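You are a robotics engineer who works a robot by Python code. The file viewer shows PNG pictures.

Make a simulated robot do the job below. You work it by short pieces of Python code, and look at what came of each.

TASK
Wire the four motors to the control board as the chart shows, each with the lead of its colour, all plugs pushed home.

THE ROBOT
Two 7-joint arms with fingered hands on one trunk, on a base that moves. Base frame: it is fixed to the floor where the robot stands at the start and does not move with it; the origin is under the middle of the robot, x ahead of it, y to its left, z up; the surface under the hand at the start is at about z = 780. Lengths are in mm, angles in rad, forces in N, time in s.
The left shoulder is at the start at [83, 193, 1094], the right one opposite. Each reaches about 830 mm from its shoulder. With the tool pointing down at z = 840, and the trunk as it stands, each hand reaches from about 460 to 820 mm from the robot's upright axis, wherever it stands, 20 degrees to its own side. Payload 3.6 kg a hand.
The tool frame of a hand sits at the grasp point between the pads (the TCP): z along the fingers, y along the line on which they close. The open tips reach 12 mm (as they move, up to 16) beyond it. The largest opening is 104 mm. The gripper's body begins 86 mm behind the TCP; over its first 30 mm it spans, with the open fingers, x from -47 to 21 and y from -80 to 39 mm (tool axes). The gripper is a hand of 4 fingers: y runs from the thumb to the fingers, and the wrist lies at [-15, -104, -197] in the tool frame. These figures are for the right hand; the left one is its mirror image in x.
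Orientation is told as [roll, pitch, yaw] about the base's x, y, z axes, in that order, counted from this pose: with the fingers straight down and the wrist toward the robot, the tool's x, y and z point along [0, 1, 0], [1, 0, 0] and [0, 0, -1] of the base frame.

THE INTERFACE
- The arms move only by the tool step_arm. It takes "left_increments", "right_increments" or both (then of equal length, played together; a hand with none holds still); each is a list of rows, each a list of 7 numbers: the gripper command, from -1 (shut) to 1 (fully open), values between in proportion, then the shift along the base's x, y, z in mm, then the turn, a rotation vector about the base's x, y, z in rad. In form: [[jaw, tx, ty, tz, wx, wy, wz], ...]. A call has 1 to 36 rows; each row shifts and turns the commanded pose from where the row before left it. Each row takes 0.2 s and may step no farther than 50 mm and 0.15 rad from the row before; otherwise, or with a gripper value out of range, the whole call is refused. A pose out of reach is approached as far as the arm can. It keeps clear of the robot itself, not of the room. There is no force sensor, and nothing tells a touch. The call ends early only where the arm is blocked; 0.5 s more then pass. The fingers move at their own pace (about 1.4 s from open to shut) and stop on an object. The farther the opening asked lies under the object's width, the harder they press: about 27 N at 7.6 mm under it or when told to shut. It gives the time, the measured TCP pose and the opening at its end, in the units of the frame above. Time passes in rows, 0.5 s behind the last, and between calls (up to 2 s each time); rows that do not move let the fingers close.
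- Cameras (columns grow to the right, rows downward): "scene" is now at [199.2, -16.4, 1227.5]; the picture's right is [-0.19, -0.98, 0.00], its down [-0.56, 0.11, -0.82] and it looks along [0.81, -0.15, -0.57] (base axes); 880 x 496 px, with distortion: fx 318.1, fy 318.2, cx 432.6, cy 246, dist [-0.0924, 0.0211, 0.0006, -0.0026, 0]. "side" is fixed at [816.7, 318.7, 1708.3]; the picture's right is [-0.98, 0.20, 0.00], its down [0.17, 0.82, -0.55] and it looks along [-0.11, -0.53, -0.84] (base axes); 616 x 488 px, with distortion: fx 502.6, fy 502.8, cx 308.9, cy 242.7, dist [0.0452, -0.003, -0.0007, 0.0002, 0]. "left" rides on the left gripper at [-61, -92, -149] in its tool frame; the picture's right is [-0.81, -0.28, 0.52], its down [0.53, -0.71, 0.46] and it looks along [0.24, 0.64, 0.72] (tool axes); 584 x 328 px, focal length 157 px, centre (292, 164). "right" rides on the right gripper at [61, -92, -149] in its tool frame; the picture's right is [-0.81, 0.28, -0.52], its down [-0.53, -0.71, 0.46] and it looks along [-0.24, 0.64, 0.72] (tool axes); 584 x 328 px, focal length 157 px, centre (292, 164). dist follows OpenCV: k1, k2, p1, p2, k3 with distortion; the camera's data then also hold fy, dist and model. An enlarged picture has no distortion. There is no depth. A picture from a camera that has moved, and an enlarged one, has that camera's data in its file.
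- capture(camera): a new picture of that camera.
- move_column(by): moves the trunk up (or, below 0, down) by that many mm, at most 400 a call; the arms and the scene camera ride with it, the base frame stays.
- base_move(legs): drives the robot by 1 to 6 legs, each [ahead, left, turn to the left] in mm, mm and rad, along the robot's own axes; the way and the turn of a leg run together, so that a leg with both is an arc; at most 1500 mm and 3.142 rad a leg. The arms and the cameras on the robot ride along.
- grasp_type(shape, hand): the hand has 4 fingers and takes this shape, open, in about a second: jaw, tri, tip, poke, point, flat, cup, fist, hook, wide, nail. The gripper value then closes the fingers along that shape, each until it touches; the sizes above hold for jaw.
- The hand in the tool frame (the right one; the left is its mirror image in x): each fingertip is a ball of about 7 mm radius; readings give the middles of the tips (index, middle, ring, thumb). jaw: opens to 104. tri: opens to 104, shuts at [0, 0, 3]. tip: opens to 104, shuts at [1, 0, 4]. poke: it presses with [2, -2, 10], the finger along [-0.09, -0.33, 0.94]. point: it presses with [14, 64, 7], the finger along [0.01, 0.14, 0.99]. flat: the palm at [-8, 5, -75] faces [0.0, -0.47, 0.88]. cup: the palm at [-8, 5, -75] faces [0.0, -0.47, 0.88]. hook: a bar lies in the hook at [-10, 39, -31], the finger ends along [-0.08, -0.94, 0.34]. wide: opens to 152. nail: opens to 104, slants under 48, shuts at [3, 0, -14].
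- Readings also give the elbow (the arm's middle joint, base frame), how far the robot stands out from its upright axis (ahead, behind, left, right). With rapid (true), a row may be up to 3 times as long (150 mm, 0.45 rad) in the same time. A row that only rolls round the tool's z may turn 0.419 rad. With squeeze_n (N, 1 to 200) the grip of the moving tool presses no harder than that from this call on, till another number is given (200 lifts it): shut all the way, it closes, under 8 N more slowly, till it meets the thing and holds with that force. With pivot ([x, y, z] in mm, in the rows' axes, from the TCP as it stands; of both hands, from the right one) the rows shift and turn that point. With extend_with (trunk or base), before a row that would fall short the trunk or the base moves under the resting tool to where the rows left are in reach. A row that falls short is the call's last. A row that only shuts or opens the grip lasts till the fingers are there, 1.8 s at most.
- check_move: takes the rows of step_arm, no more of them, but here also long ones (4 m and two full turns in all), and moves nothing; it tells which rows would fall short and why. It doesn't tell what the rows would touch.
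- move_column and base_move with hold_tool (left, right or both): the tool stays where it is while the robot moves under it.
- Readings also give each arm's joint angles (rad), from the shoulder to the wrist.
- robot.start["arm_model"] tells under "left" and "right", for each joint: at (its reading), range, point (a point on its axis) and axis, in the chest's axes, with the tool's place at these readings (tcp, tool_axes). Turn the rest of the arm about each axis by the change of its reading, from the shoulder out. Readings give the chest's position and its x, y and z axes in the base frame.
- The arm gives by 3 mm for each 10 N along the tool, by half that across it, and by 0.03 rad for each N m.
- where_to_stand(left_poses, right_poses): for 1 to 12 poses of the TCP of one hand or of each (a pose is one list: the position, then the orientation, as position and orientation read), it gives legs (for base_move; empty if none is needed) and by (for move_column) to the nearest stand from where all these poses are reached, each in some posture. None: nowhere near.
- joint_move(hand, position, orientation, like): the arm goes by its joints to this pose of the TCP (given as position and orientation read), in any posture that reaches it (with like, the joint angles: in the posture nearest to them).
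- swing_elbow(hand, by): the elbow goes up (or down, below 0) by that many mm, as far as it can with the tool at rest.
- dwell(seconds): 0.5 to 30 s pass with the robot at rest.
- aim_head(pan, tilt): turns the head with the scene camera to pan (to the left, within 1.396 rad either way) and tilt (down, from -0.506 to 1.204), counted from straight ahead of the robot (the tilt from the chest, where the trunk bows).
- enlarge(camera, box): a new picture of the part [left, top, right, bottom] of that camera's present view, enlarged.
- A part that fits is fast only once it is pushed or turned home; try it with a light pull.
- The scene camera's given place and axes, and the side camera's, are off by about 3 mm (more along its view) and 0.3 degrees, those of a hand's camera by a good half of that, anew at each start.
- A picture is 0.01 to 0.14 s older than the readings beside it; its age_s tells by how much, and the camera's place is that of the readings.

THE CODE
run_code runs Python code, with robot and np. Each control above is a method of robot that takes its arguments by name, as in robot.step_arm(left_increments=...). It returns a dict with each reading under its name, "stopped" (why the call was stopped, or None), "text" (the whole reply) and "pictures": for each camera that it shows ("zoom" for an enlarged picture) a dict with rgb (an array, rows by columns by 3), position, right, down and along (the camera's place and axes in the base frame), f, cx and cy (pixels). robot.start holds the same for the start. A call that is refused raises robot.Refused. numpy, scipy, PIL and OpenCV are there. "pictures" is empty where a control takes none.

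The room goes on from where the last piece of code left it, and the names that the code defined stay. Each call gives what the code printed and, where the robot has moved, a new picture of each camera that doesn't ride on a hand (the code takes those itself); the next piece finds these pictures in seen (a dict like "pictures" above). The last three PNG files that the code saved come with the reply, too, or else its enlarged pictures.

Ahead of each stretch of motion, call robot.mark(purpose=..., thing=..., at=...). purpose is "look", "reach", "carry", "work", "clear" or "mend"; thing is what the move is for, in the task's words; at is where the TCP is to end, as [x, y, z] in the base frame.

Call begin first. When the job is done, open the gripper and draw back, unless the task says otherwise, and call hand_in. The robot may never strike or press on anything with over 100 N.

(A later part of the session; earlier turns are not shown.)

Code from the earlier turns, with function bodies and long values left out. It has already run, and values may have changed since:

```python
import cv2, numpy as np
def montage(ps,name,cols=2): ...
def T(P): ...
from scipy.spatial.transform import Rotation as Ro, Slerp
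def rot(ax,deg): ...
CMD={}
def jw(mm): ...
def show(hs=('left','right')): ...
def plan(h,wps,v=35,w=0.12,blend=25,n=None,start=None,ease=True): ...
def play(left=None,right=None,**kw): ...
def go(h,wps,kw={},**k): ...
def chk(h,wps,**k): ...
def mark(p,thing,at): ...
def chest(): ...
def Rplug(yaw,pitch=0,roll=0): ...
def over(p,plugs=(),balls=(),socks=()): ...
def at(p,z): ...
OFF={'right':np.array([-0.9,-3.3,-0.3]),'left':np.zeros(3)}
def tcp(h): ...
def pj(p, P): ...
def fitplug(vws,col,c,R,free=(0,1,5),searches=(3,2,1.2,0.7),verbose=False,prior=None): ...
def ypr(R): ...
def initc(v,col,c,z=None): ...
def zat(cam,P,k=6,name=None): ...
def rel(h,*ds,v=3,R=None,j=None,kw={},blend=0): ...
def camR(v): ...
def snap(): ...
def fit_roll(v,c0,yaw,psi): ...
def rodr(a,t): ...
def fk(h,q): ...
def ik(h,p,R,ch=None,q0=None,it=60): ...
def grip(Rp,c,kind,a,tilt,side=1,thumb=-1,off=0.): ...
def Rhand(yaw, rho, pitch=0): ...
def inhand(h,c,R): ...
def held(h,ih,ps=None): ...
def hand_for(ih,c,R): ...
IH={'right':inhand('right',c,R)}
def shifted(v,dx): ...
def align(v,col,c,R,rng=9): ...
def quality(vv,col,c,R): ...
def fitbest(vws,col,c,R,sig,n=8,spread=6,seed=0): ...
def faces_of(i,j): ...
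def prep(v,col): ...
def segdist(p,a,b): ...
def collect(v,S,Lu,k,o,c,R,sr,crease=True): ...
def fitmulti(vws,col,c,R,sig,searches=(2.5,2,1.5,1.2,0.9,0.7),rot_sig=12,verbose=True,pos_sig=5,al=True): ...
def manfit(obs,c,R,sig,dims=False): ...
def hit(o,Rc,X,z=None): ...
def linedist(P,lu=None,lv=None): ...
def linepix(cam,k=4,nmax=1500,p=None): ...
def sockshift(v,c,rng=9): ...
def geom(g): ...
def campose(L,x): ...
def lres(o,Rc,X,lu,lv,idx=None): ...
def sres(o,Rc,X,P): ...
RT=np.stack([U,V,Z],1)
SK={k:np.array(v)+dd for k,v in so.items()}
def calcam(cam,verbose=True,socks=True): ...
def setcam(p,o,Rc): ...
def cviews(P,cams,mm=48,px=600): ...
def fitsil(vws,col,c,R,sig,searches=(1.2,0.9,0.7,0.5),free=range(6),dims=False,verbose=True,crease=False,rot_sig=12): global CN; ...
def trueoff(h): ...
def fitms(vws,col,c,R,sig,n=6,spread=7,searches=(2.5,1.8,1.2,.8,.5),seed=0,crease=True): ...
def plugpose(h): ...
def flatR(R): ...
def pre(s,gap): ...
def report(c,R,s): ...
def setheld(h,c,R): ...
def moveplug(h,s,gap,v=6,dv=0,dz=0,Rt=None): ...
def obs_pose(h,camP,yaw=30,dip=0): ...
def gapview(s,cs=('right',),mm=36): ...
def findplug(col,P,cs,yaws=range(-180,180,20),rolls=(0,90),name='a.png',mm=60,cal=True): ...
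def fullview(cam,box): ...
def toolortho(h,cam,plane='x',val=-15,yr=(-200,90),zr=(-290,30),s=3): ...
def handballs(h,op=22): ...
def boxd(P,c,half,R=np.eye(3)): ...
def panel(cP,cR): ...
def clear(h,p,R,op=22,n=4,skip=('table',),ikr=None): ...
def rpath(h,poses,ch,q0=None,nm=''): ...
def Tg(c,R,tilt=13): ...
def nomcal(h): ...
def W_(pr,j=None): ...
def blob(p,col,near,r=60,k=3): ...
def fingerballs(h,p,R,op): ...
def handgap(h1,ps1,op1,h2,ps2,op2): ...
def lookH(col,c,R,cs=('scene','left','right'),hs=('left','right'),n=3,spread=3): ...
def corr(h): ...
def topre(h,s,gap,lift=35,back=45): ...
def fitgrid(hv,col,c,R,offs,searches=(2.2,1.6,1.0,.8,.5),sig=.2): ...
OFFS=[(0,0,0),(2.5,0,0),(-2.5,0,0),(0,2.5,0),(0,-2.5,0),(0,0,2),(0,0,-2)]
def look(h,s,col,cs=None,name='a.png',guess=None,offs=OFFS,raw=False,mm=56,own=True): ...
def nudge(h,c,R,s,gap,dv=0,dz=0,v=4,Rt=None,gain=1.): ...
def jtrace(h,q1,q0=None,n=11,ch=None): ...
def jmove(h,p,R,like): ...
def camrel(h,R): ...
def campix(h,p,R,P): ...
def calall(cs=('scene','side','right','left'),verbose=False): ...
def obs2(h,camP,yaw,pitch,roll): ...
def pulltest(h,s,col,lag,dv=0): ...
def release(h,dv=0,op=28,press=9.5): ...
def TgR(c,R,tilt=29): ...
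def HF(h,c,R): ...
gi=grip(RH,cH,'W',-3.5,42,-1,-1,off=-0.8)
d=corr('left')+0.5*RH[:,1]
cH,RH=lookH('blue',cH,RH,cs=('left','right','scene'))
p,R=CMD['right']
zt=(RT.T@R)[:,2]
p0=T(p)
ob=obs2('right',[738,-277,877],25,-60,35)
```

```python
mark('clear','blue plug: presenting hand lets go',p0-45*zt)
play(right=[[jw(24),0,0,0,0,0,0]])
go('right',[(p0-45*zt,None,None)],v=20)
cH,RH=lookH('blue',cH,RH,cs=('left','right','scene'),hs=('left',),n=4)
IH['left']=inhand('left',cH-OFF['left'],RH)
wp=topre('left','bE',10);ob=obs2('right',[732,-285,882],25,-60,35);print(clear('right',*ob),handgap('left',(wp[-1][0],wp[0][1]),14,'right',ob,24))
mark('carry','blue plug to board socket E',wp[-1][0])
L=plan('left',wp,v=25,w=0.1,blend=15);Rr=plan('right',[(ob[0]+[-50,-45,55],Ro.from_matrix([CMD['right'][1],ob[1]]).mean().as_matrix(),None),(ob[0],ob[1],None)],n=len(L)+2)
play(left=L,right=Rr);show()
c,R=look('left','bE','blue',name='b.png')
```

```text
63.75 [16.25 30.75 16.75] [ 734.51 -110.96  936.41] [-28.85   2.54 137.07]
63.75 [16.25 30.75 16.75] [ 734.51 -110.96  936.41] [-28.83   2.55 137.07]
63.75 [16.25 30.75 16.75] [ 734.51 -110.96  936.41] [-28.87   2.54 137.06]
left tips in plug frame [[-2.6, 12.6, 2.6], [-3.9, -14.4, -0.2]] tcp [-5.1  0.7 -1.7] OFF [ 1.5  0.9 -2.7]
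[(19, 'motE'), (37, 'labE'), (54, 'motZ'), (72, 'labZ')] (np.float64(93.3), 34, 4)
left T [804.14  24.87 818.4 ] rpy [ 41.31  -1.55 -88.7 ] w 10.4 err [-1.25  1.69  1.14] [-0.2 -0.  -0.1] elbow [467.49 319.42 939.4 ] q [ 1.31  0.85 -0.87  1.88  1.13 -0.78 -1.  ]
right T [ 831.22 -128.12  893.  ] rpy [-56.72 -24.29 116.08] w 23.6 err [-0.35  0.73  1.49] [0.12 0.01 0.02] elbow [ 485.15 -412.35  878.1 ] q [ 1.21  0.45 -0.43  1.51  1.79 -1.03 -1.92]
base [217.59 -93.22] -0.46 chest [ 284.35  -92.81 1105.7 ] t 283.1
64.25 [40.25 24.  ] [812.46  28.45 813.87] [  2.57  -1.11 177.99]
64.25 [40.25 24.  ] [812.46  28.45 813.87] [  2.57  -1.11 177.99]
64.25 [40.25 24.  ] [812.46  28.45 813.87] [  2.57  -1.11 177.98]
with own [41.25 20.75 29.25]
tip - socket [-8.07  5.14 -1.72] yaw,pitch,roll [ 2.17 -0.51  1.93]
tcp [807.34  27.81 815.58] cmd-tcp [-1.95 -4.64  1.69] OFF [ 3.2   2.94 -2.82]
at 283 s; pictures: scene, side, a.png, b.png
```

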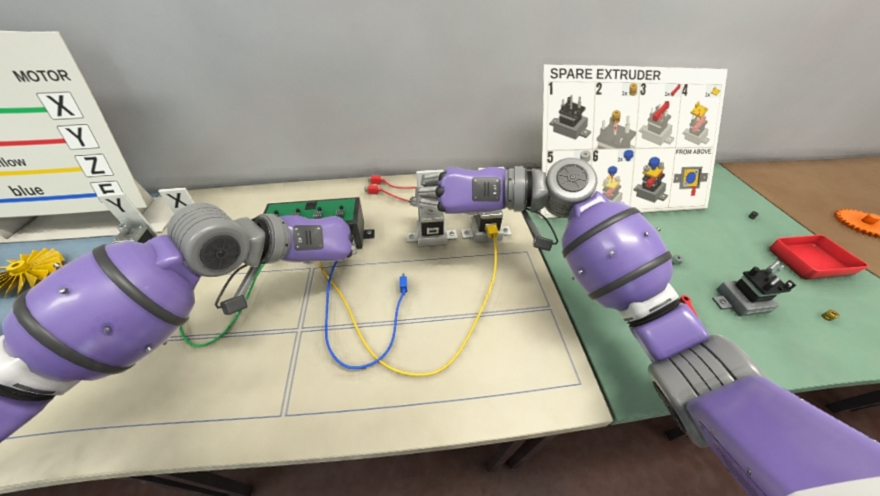

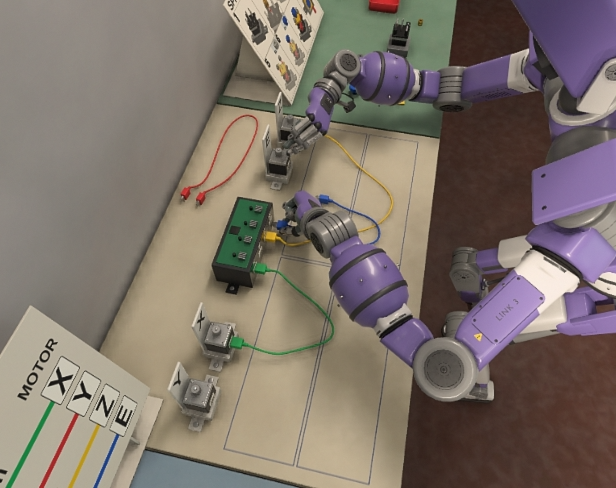

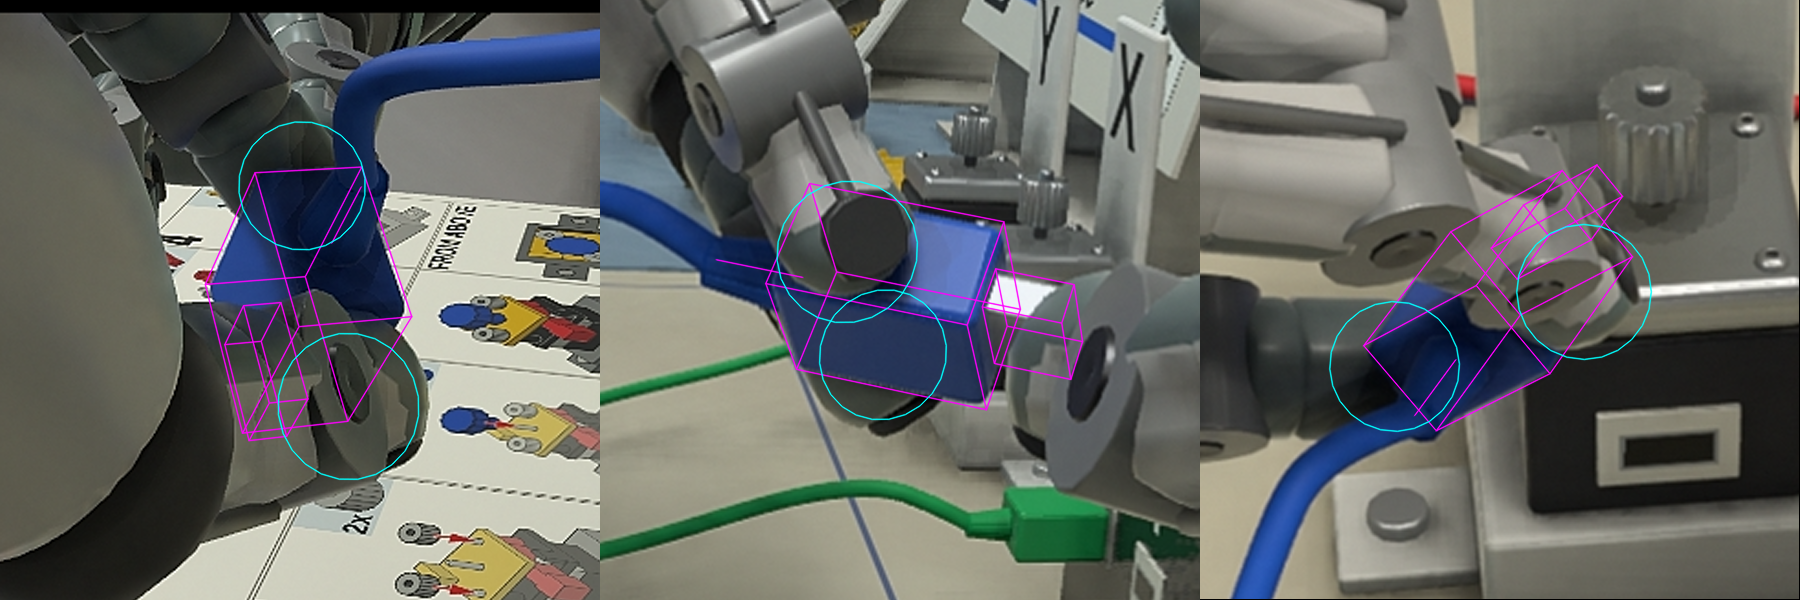

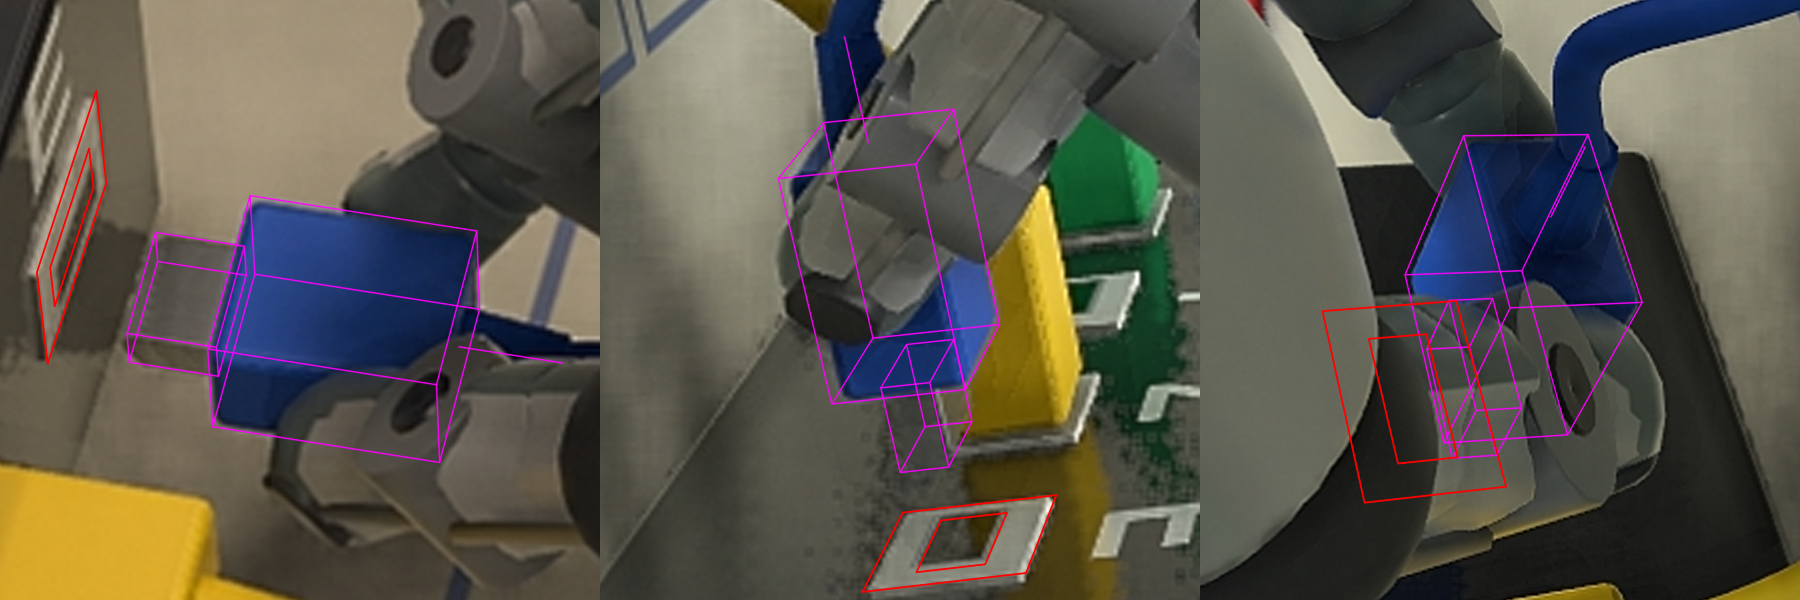

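```python
F=rot([1,0,0],180)
nudge('left',c,Rplug(2.3,-0.8,180),'bE',2.5);show(['left'])
c,R=look('left','bE','blue')
```

```text
left T [811.57  20.75 820.1 ] rpy [ 40.51  -1.32 -90.76] w 9.4 err [0.61 1.78 0.87] [0.04 0.   0.12] elbow [476.12 315.06 945.6 ] q [ 1.34  0.83 -0.88  1.83  1.2  -0.8  -1.08]
base [217.55 -93.13] -0.46 chest [ 284.22  -92.76 1105.7 ] t 284.3
bad cal right [-1.69 -5.43 -1.12]
42.25 [14.5  27.75] [819.83  23.9  815.64] [  0.52  -0.64 178.2 ]
38.5 [38.75 -0.25] [817.9   23.94 815.7 ] [ -0.3   -0.51 177.89]
38.5 [38.75 -0.25] [817.9   23.94 815.7 ] [ -0.3   -0.51 177.89]
with own [15.   27.75 20.  ]
tip - socket [-0.68  0.21  0.35] yaw,pitch,roll [ 0.46 -0.77 -1.71]
tcp [814.73  23.64 817.63] cmd-tcp [-3.77 -4.68  1.6 ] OFF [ 3.16  2.89 -2.47]
at 284 s; pictures: scene, side, a.png
```

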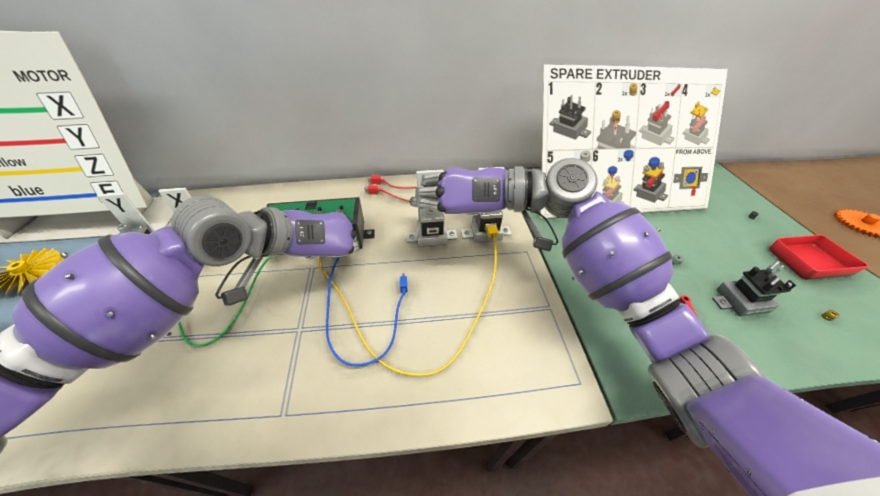

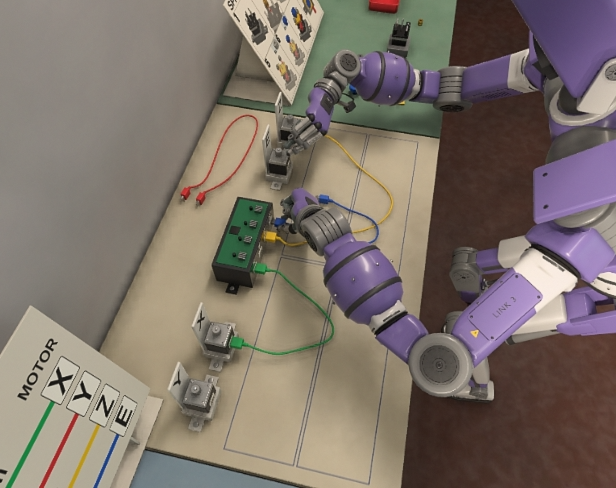

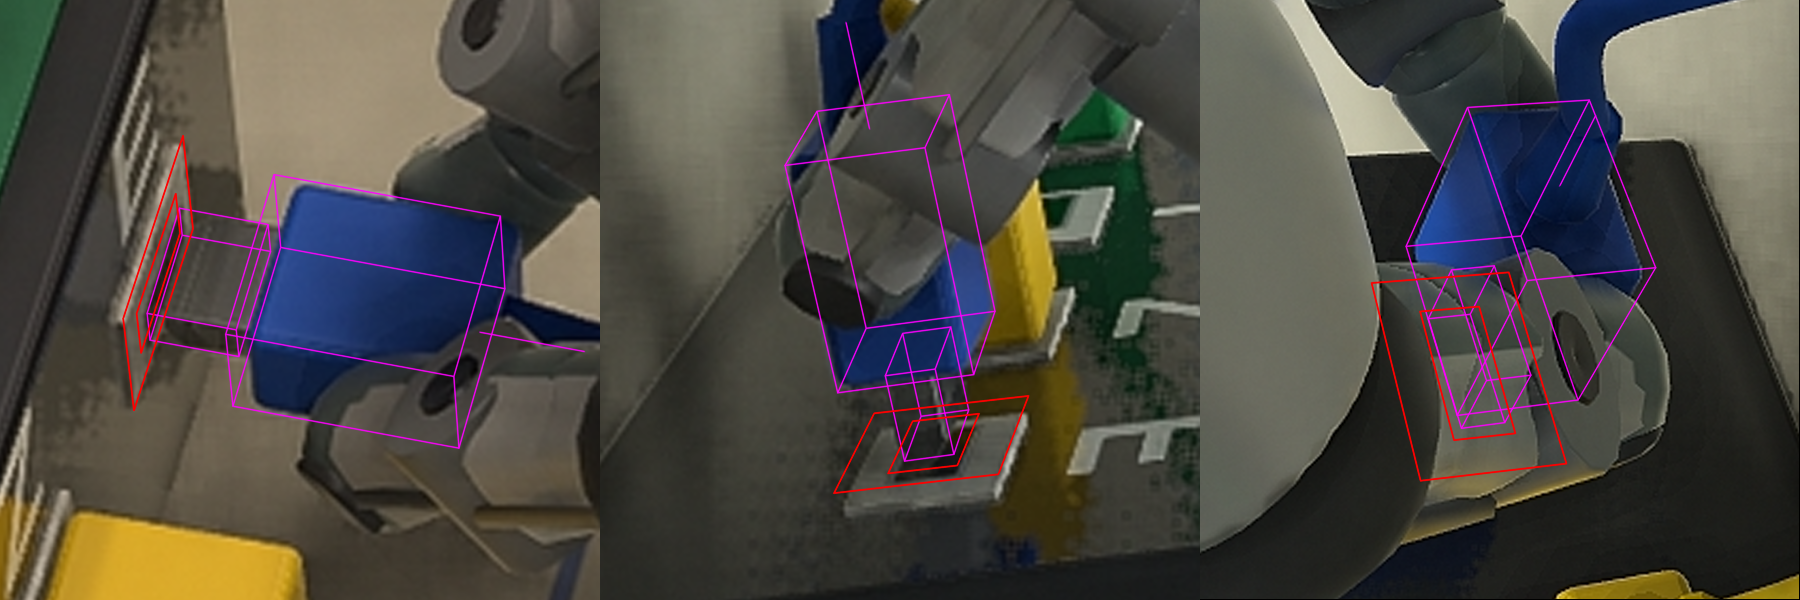

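```python
def look(h,s,col,cs=None,name='a.png',guess=None,offs=OFFS,raw=False,mm=56,own=False):
    o='left' if h=='right' else 'right';cs=cs or ('side',o)
    calall(cs);c,R=plugpose(h) if guess is None else guess
    hv=cviews(c+[6,0,0],cs,mm=mm)
    for i,cam in enumerate(cs):
        if cam!='side':
            d,sc_=sockshift(hv[i],SK[s],3.5);print(cam,'socket shift',(d*mm/600).round(2),round(sc_,2))
            if sc_>0.42: hv[i]=shifted(hv[i],d)
    c,R,vv=fitgrid(hv,col,c,R,offs)
    OFF[h]=OFF[h]+(c-plugpose(h)[0])*(1 if guess is None else 0)
    report(c,R,s);print('tcp',tcp(h),'cmd-tcp',corr(h),'OFF',OFF[h])
    montage([over(v,[(c,R)],socks=[SK[s]]) for v in vv]+([v['rgb'] for v in vv] if raw else []),name,len(vv));return c,R
c,R=look('left','bE','blue',guess=(np.array([818,23.9,815.7]),F))
```

```text
bad cal right [ 2.48  3.96 -5.53]
right socket shift [0.47 1.49] 0.5
64.25 [38.5  25.75] [818.1   23.74 815.49] [ -0.1   -0.65 178.13]
64.25 [38.5  25.75] [818.1   23.74 815.49] [ -0.1   -0.65 178.13]
64.25 [38.5  25.75] [818.1   23.74 815.49] [ -0.1   -0.65 178.13]
tip - socket [-2.41 -0.13  0.16] yaw,pitch,roll [-0.1  -0.65 -1.87]
tcp [814.73  23.64 817.63] cmd-tcp [-3.77 -4.68  1.6 ] OFF [ 3.16  2.89 -2.47]
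at 284 s; pictures: a.png
```

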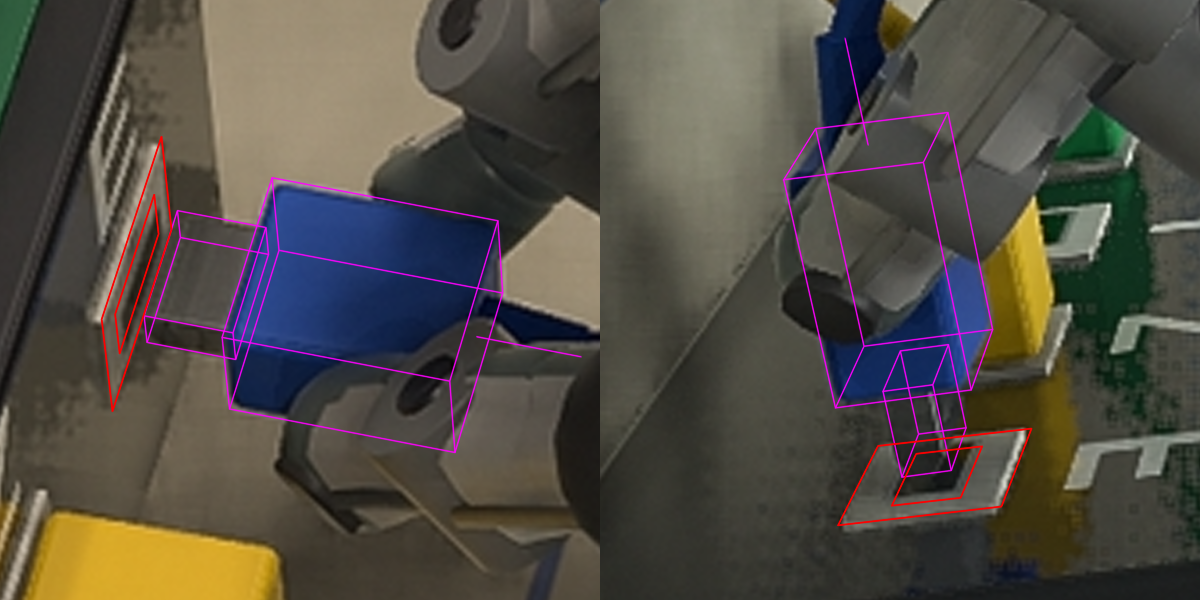

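```python
mark('work','blue plug into board socket E',tcp('left')+[9,0,0]);U0=T(CMD['left'][0])+[10.8,0,0]
rel('left',[9,0.5,-0.2],v=2.5);show(['left'])
c,R=look('left','bE','blue',guess=(c+[4,0,0],F),raw=True)
```

```text
left T [817.78  20.35 819.6 ] rpy [ 40.45  -1.43 -90.82] w 10.1 err [-2.18  0.88  0.57] [-0.07  0.06  0.06] elbow [477.07 311.   945.8 ] q [ 1.36  0.81 -0.88  1.8   1.22 -0.81 -1.1 ]
base [217.46 -93.17] -0.46 chest [ 283.24  -92.54 1105.  ] t 285.7
bad cal right [ 3.08  5.58 -4.95]
right socket shift [-0.75  2.43] 0.4
39.5 [14.75 24.75] [824.66  22.75 814.07] [  2.55  -1.6  176.2 ]
30.25 [37.75 -7.5 ] [823.08  22.79 814.2 ] [  2.44  -1.96 174.52]
30.25 [37.75 -7.5 ] [823.08  22.79 814.2 ] [  2.44  -1.96 174.51]
tip - socket [ 4.13 -0.22 -0.94] yaw,pitch,roll [ 2.55 -1.6  -3.8 ]
tcp [820.93  23.24 817.13] cmd-tcp [-0.98 -3.78  1.9 ] OFF [ 3.16  2.89 -2.47]
at 286 s; pictures: scene, side, a.png
```

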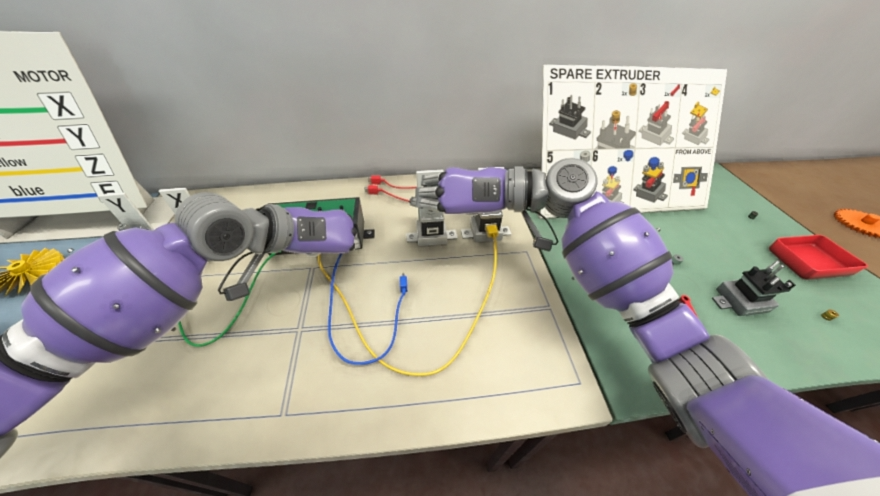

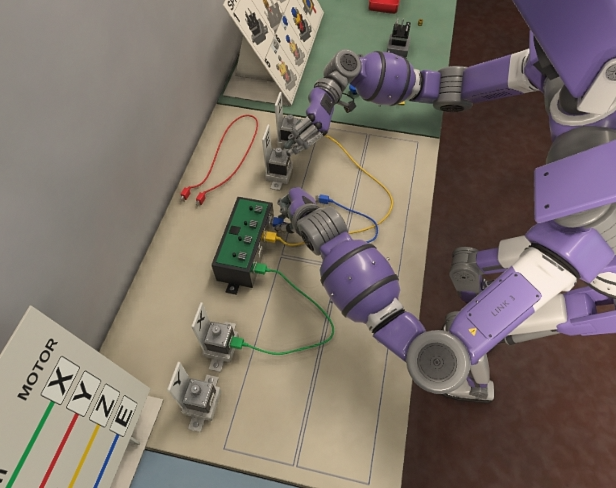

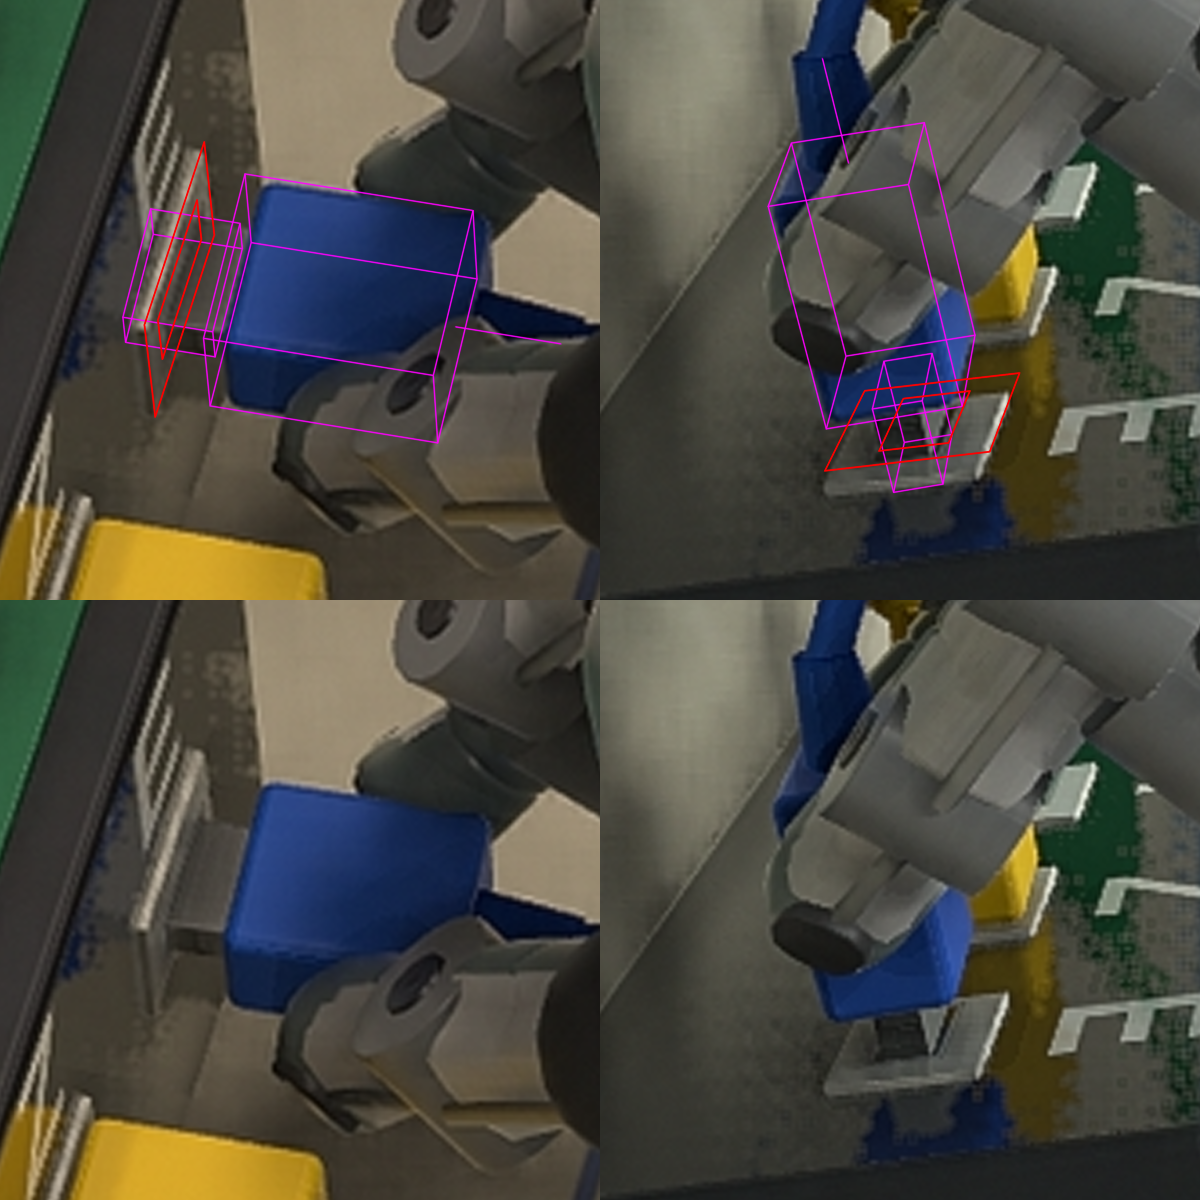

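```python
rel('left',[12,1.9,0.2],v=2.5);show(['left'])
c,R=look('left','bE','blue',guess=(pre('bE',-8.2),F),raw=True)
```

```text
left T [824.67  20.37 819.4 ] rpy [ 39.99  -1.38 -91.22] w 10.7 err [-7.29 -1.    0.17] [-0.01  0.52 -0.35] elbow [484.54 306.78 942.1 ] q [ 1.38  0.79 -0.88  1.76  1.25 -0.82 -1.14]
base [217.46 -93.17] -0.46 chest [ 282.34  -91.51 1105.4 ] t 287.4
bad cal right [ 1.69  4.21 -6.43]
right socket shift [1.12 3.45] 0.31
35.75 [38.75 -3.  ] [828.62  23.96 815.9 ] [   3.84   -3.89 -179.92]
35.75 [38.75 -3.  ] [828.62  23.97 815.91] [   3.84   -3.9  -179.83]
35.75 [38.75 -3.  ] [828.62  23.96 815.9 ] [   3.84   -3.89 -179.91]
tip - socket [8.03 1.42 1.66] yaw,pitch,roll [ 3.84 -3.89  0.08]
tcp [827.83  23.26 816.93] cmd-tcp [ 4.13 -1.9   2.3 ] OFF [ 3.16  2.89 -2.47]
at 287 s; pictures: scene, side, a.png
```

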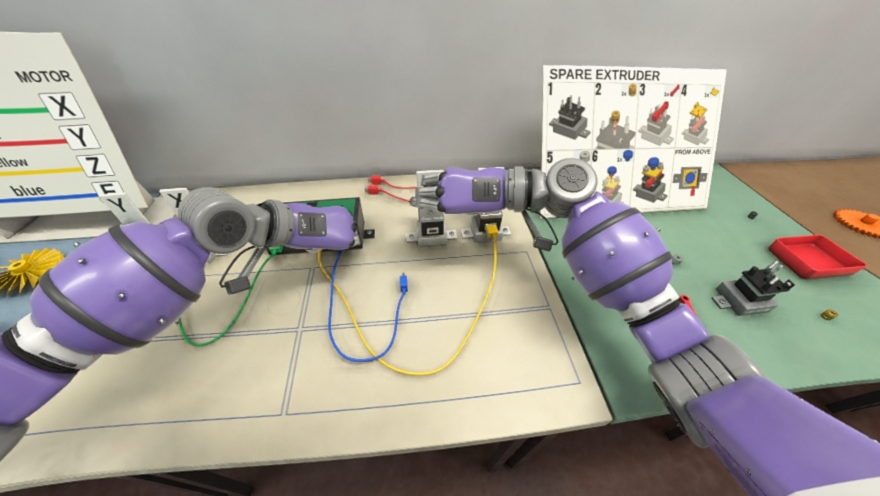

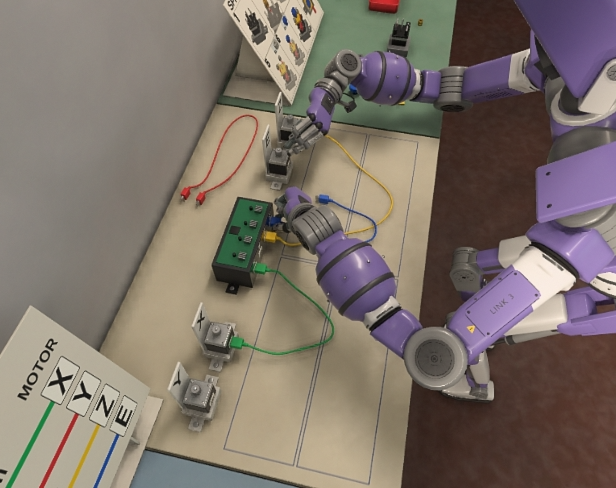

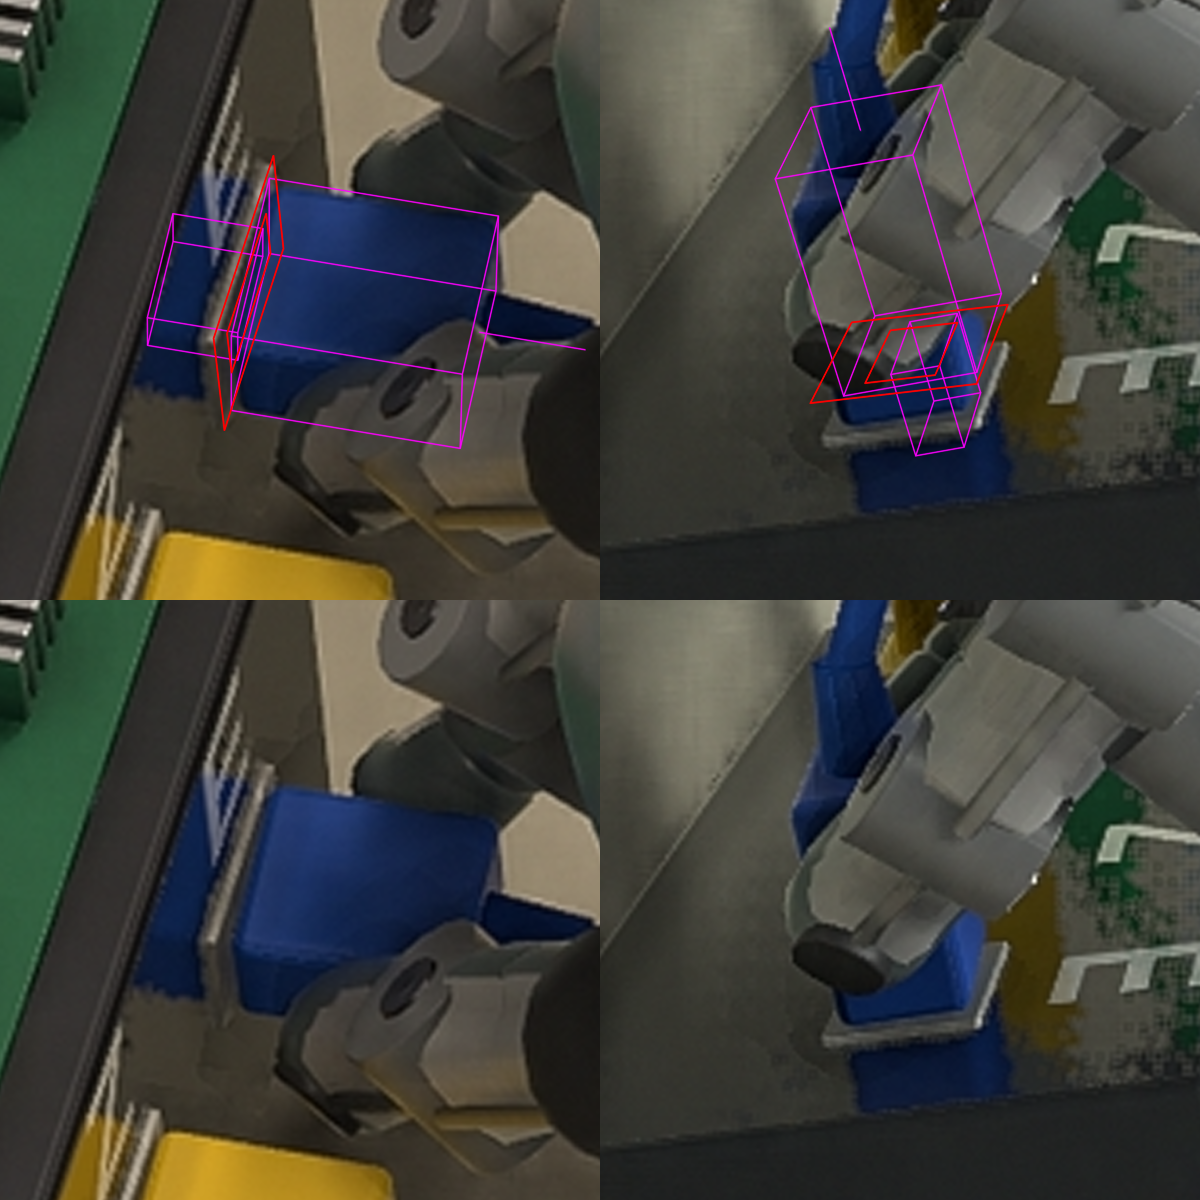

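```python
c,R=pulltest('left','bE','blue',10.2,0.3) if False else (None,None)
rel('left',[-13.5,-0.5,0],v=4)
c,R=look('left','bE','blue',guess=(pre('bE',-8.1),F),raw=True,offs=OFFS[:3])
c2,R2=findplug('blue',[735,-85,788],('scene','side'),yaws=range(-60,61,15),name='b.png')
```

```text
right socket shift [0.   1.21] 0.37
66.0 [40. 26.] [828.69  24.36 815.54] [ -0.87   0.24 179.92]
66.0 [40. 26.] [828.69  24.36 815.54] [ -0.86   0.24 179.93]
66.0 [40. 26.] [828.69  24.36 815.54] [ -0.87   0.24 179.92]
tip - socket [ 8.18  0.24 -0.1 ] yaw,pitch,roll [-0.87  0.24 -0.08]
tcp [825.75  23.75 817.63] cmd-tcp [-7.29 -2.89  1.6 ] OFF [ 3.16  2.89 -2.47]
117.25 [57.   60.25] [742.07 -80.82 789.24] [ 0.42 -1.38 90.59]
117.25 [57.   60.25] [742.07 -80.82 789.24] [ 0.42 -1.38 90.59]
117.25 [57.   60.25] [742.07 -80.82 789.24] [ 0.42 -1.38 90.59]
at 289 s; pictures: scene, side, a.png, b.png
```

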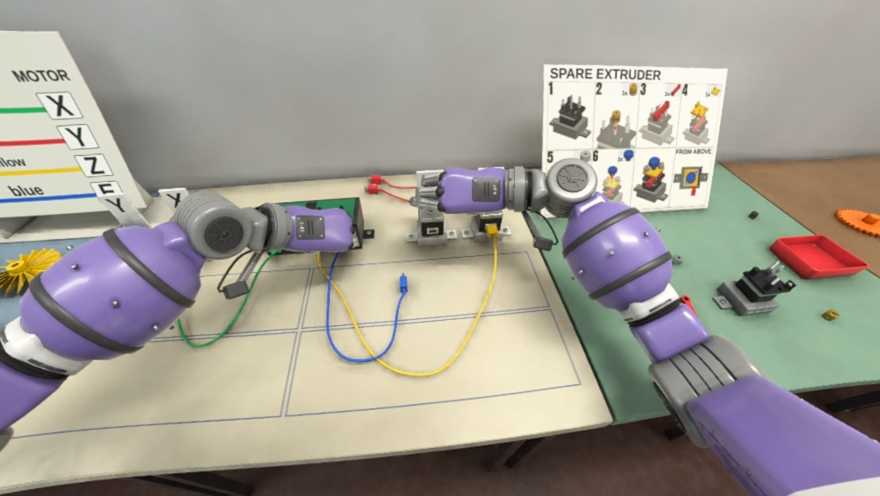

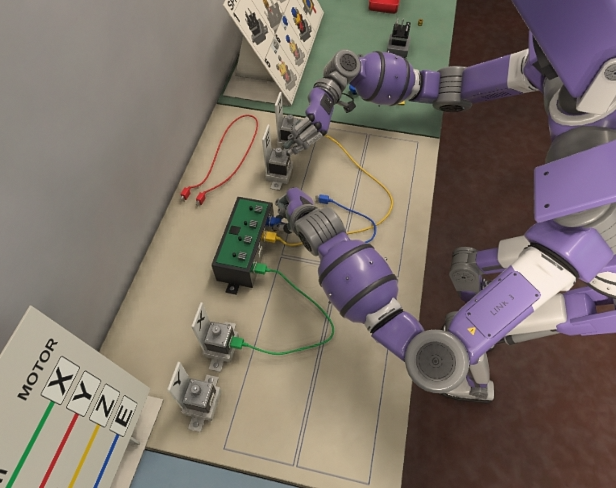

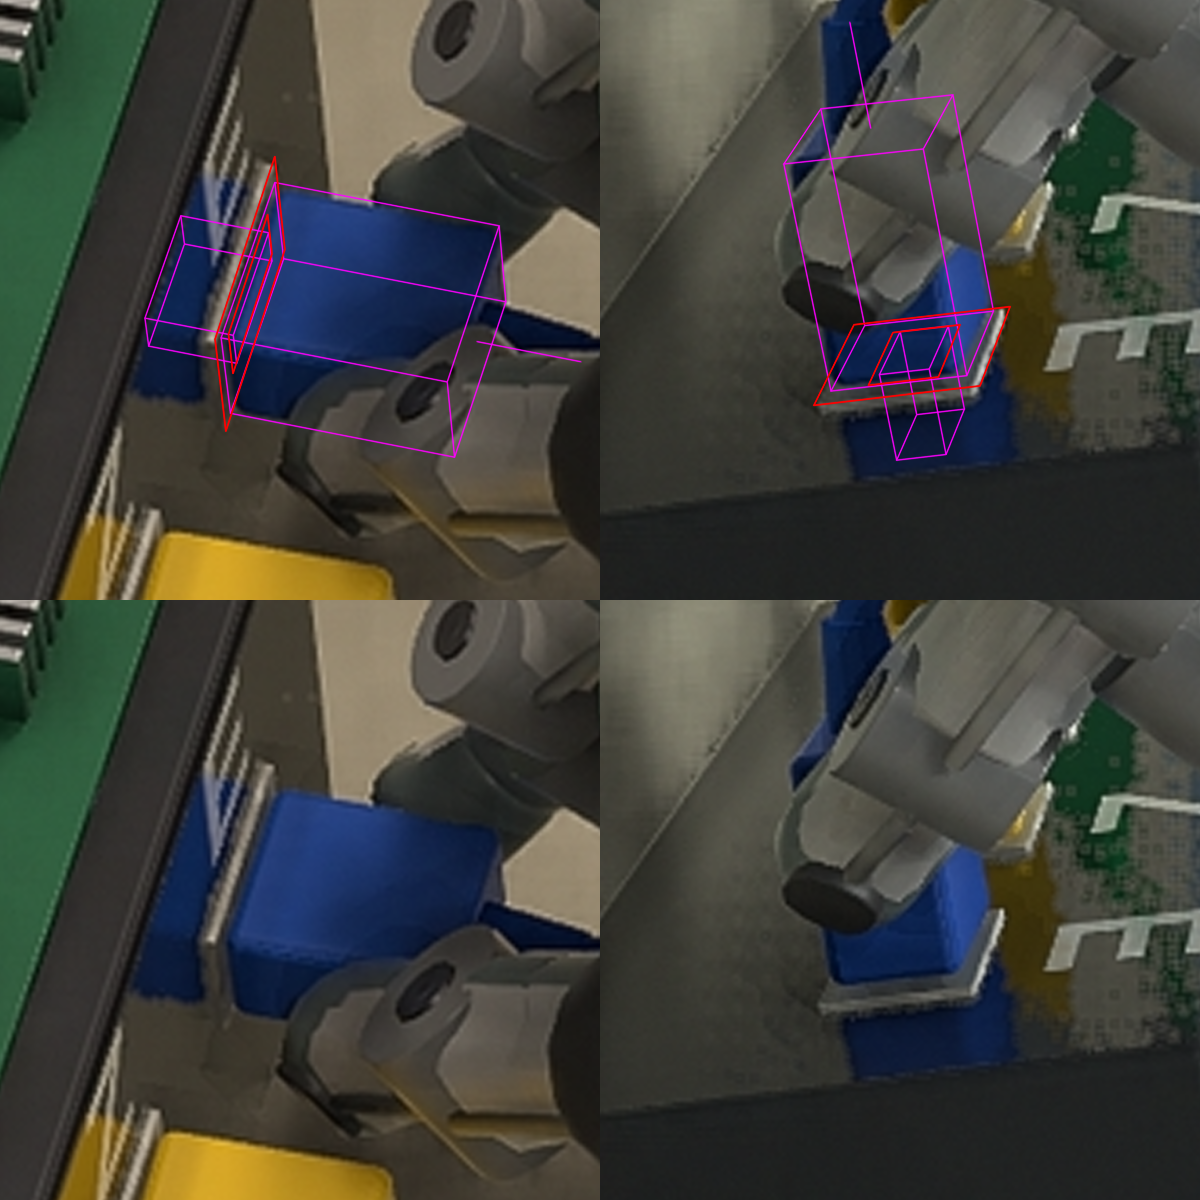

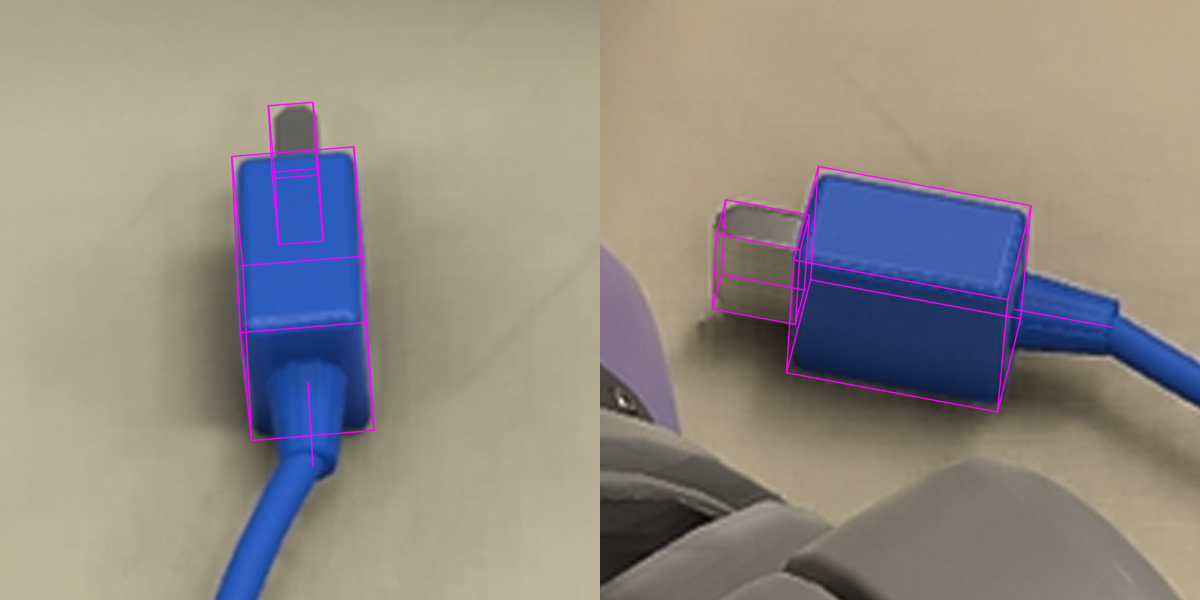

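```python
release('left',dv=2.6,op=26)
p,R=CMD['left'];zt=(RT.T@R)[:,2];p0=T(p)
HP=np.array([715,-80,930.]);Rh=Rplug(25,0,35);gi=grip(Rplug(25,-4,35),HP,'W',-3.5,42,1,-1,off=-1.2)
g2=grip(Rplug(ypr(R2)[0],0,90),at(c2,789.1),'T',5.0,15,1,-1,off=1.4)
mark('clear','blue plug in board socket E',p0-45*zt)
Rr=plan('right',[([790,-175,935],None,None),([680,-260,985],gi[1],jw(29))],v=30,w=0.12)
L=plan('left',[(p0-45*zt,None,None),(p0-60*zt+[-10,-15,25],None,jw(22))],n=len(Rr)-2)
play(left=L,right=Rr);show()
calall(('side','scene'));hv=cviews(pre('bE',-8.3)+[4,0,0],('side','scene'),mm=44);cz,Rz,vv=fitgrid(hv,'blue',pre('bE',-8.0),F,OFFS[:1]+OFFS[5:]);report(cz,Rz,'bE');montage(hv,'b.png')
wp=[(g2[0]+[-5,20,95],g2[1],None),(g2[0]+[0,0,55],None,None),(g2[0]+[0,0,25],None,None)];rpath('left',[(w[0],g2[1]) for w in wp],chest());chk('left',wp);
```

```text
left T [775.4    8.06 890.7 ] rpy [ 40.45  -1.43 -90.76] w 20.2 err [ 0.9  -0.01  0.87] [-0.07  0.06  0.12] elbow [476.43 329.55 967.3 ] q [ 1.43  0.89 -0.84  2.05  1.18 -0.94 -0.86]
right T [ 679.26 -260.03  985.3 ] rpy [-47.21 -34.78 117.97] w 27.3 err [-0.74 -0.03  0.3 ] [ 0.02 -0.3  -0.02] elbow [ 386.74 -527.3   915.7 ] q [ 0.89  0.88 -0.    1.93  2.25 -1.24 -1.61]
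base [217.59 -93.22] -0.46 chest [ 284.36  -92.58 1104.8 ] t 295.5
77.75 [64.75 13.  ] [828.59  24.06 815.2 ] [  1.55  -1.19 174.16]
77.25 [64.25 13.  ] [828.58  24.07 815.2 ] [  1.57  -1.21 174.05]
77.0 [64.75 12.25] [828.59  24.06 815.2 ] [  1.55  -1.19 174.18]
tip - socket [8.07 0.75 0.05] yaw,pitch,roll [ 1.55 -1.19 -5.84]
 0 [743. -61. 889.] err 0.0 marg 0.57 [ 1.89  0.5  -1.2   1.33  1.91 -1.44 -0.69] elb [ 584.  223. 1032.] wr [ 808.   44. 1076.] [(76, 'motE'), (92, 'board')]
 1 [748. -81. 849.] err 0.0 marg 0.63 [ 1.84  0.43 -1.23  1.26  1.87 -1.38 -0.73] elb [ 587.  204. 1014.] wr [ 813.   24. 1036.] [(48, 'motE'), (73, 'labE')]
 2 [748. -81. 819.] err 0.0 marg 0.66 [ 1.79  0.42 -1.23  1.23  1.84 -1.35 -0.78] elb [584. 201. 999.] wr [ 813.   24. 1006.] [(40, 'motE'), (55, 'board')]
every row is in reach
left fingertips at the last pose, as now bent (base frame): [[642.0, -395.0, 816.0], [671.0, -384.0, 863.0], [688.0, -388.0, 866.0], [657.0, -361.0, 817.0]]
at 296 s; pictures: scene, side, b.png
```

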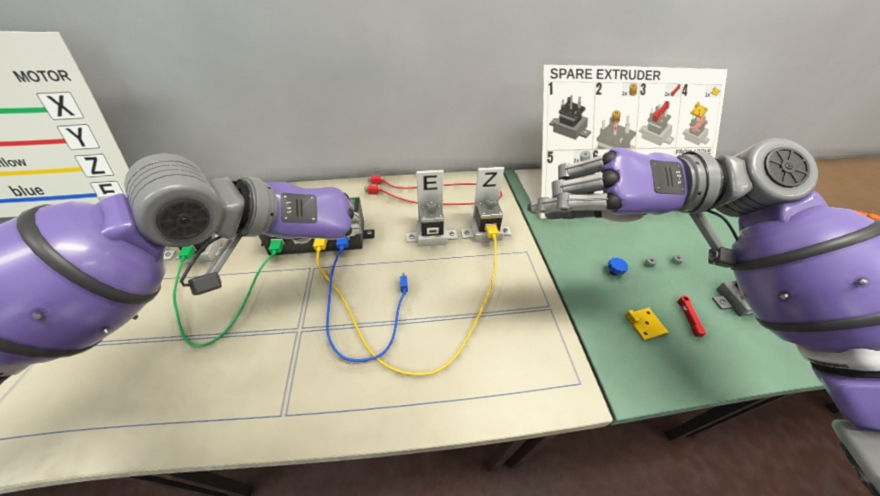

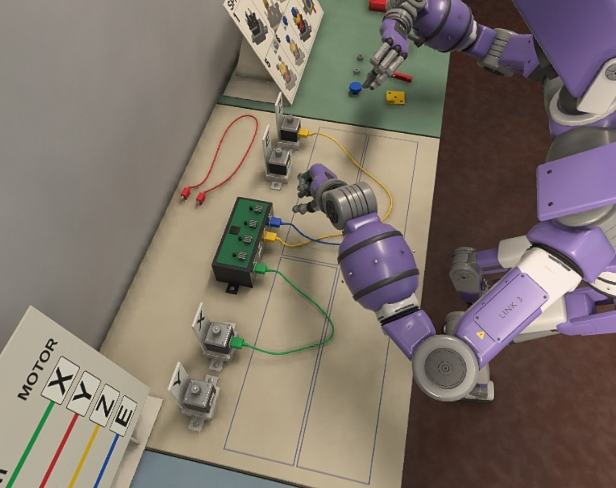

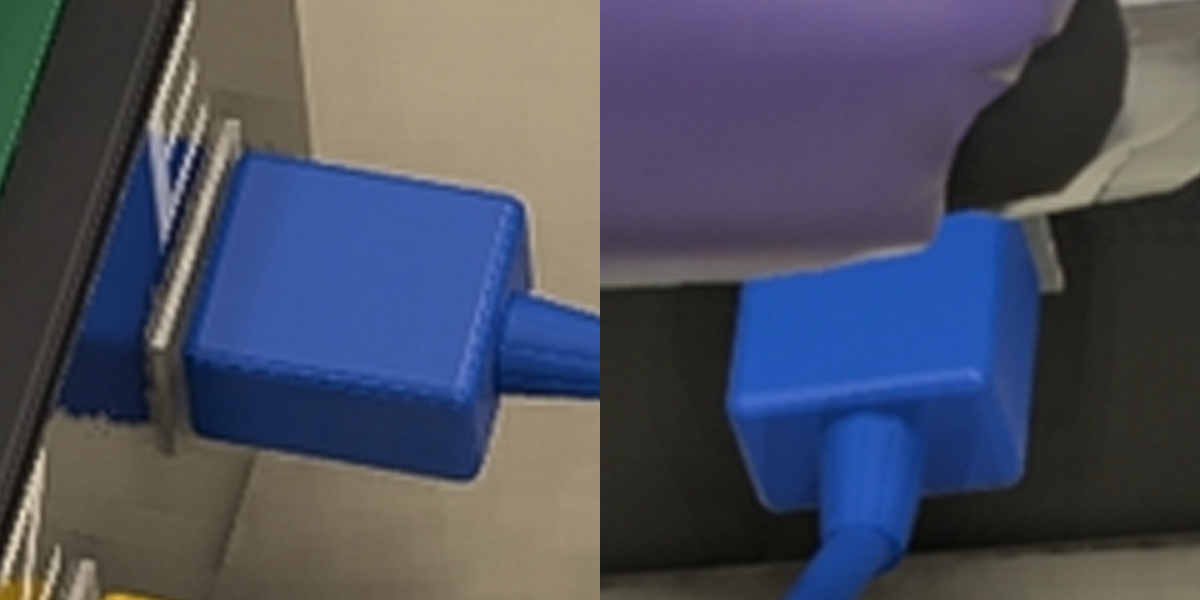

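```python
mark('reach','second blue plug',g2[0]);OFF['left']=np.array([1,1.5,-2.5]);OFF['right']=np.array([-1,1,-1.])
go('left',wp,v=28,w=0.12);show(['left'])
c2,R2=lookH('blue',c2,R2,cs=('scene','left','right'),hs=('left',))
```

```text
left T [747.87 -78.01 821.2 ] rpy [-14.9    0.11 -89.96] w 20.2 err [-0.18  2.77  2.03] [ 0.12 -0.1  -0.38] elbow [578.5  190.64 970.1 ] q [ 1.68  0.37 -1.01  1.23  1.67 -1.48 -0.76]
base [217.55 -93.13] -0.46 chest [ 284.45  -92.54 1104.2 ] t 298.6
135.25 [54.25 40.25 40.75] [742.79 -81.53 789.13] [ 0.01  0.22 91.11]
134.5 [54.75 38.75 41.  ] [742.8  -81.53 789.12] [ 0.03 -0.04 91.15]
129.5 [55.25 40.   34.25] [742.92 -81.66 788.69] [ 0.22 -0.7  91.11]
left tips in plug frame [[4.6, 26.2, 10.8], [3.8, 26.3, -26.0]] tcp [ 4.8 29.9 -7.4] OFF [-0.1  3.3 -2.1]
at 299 s; pictures: scene, side, a.png
```

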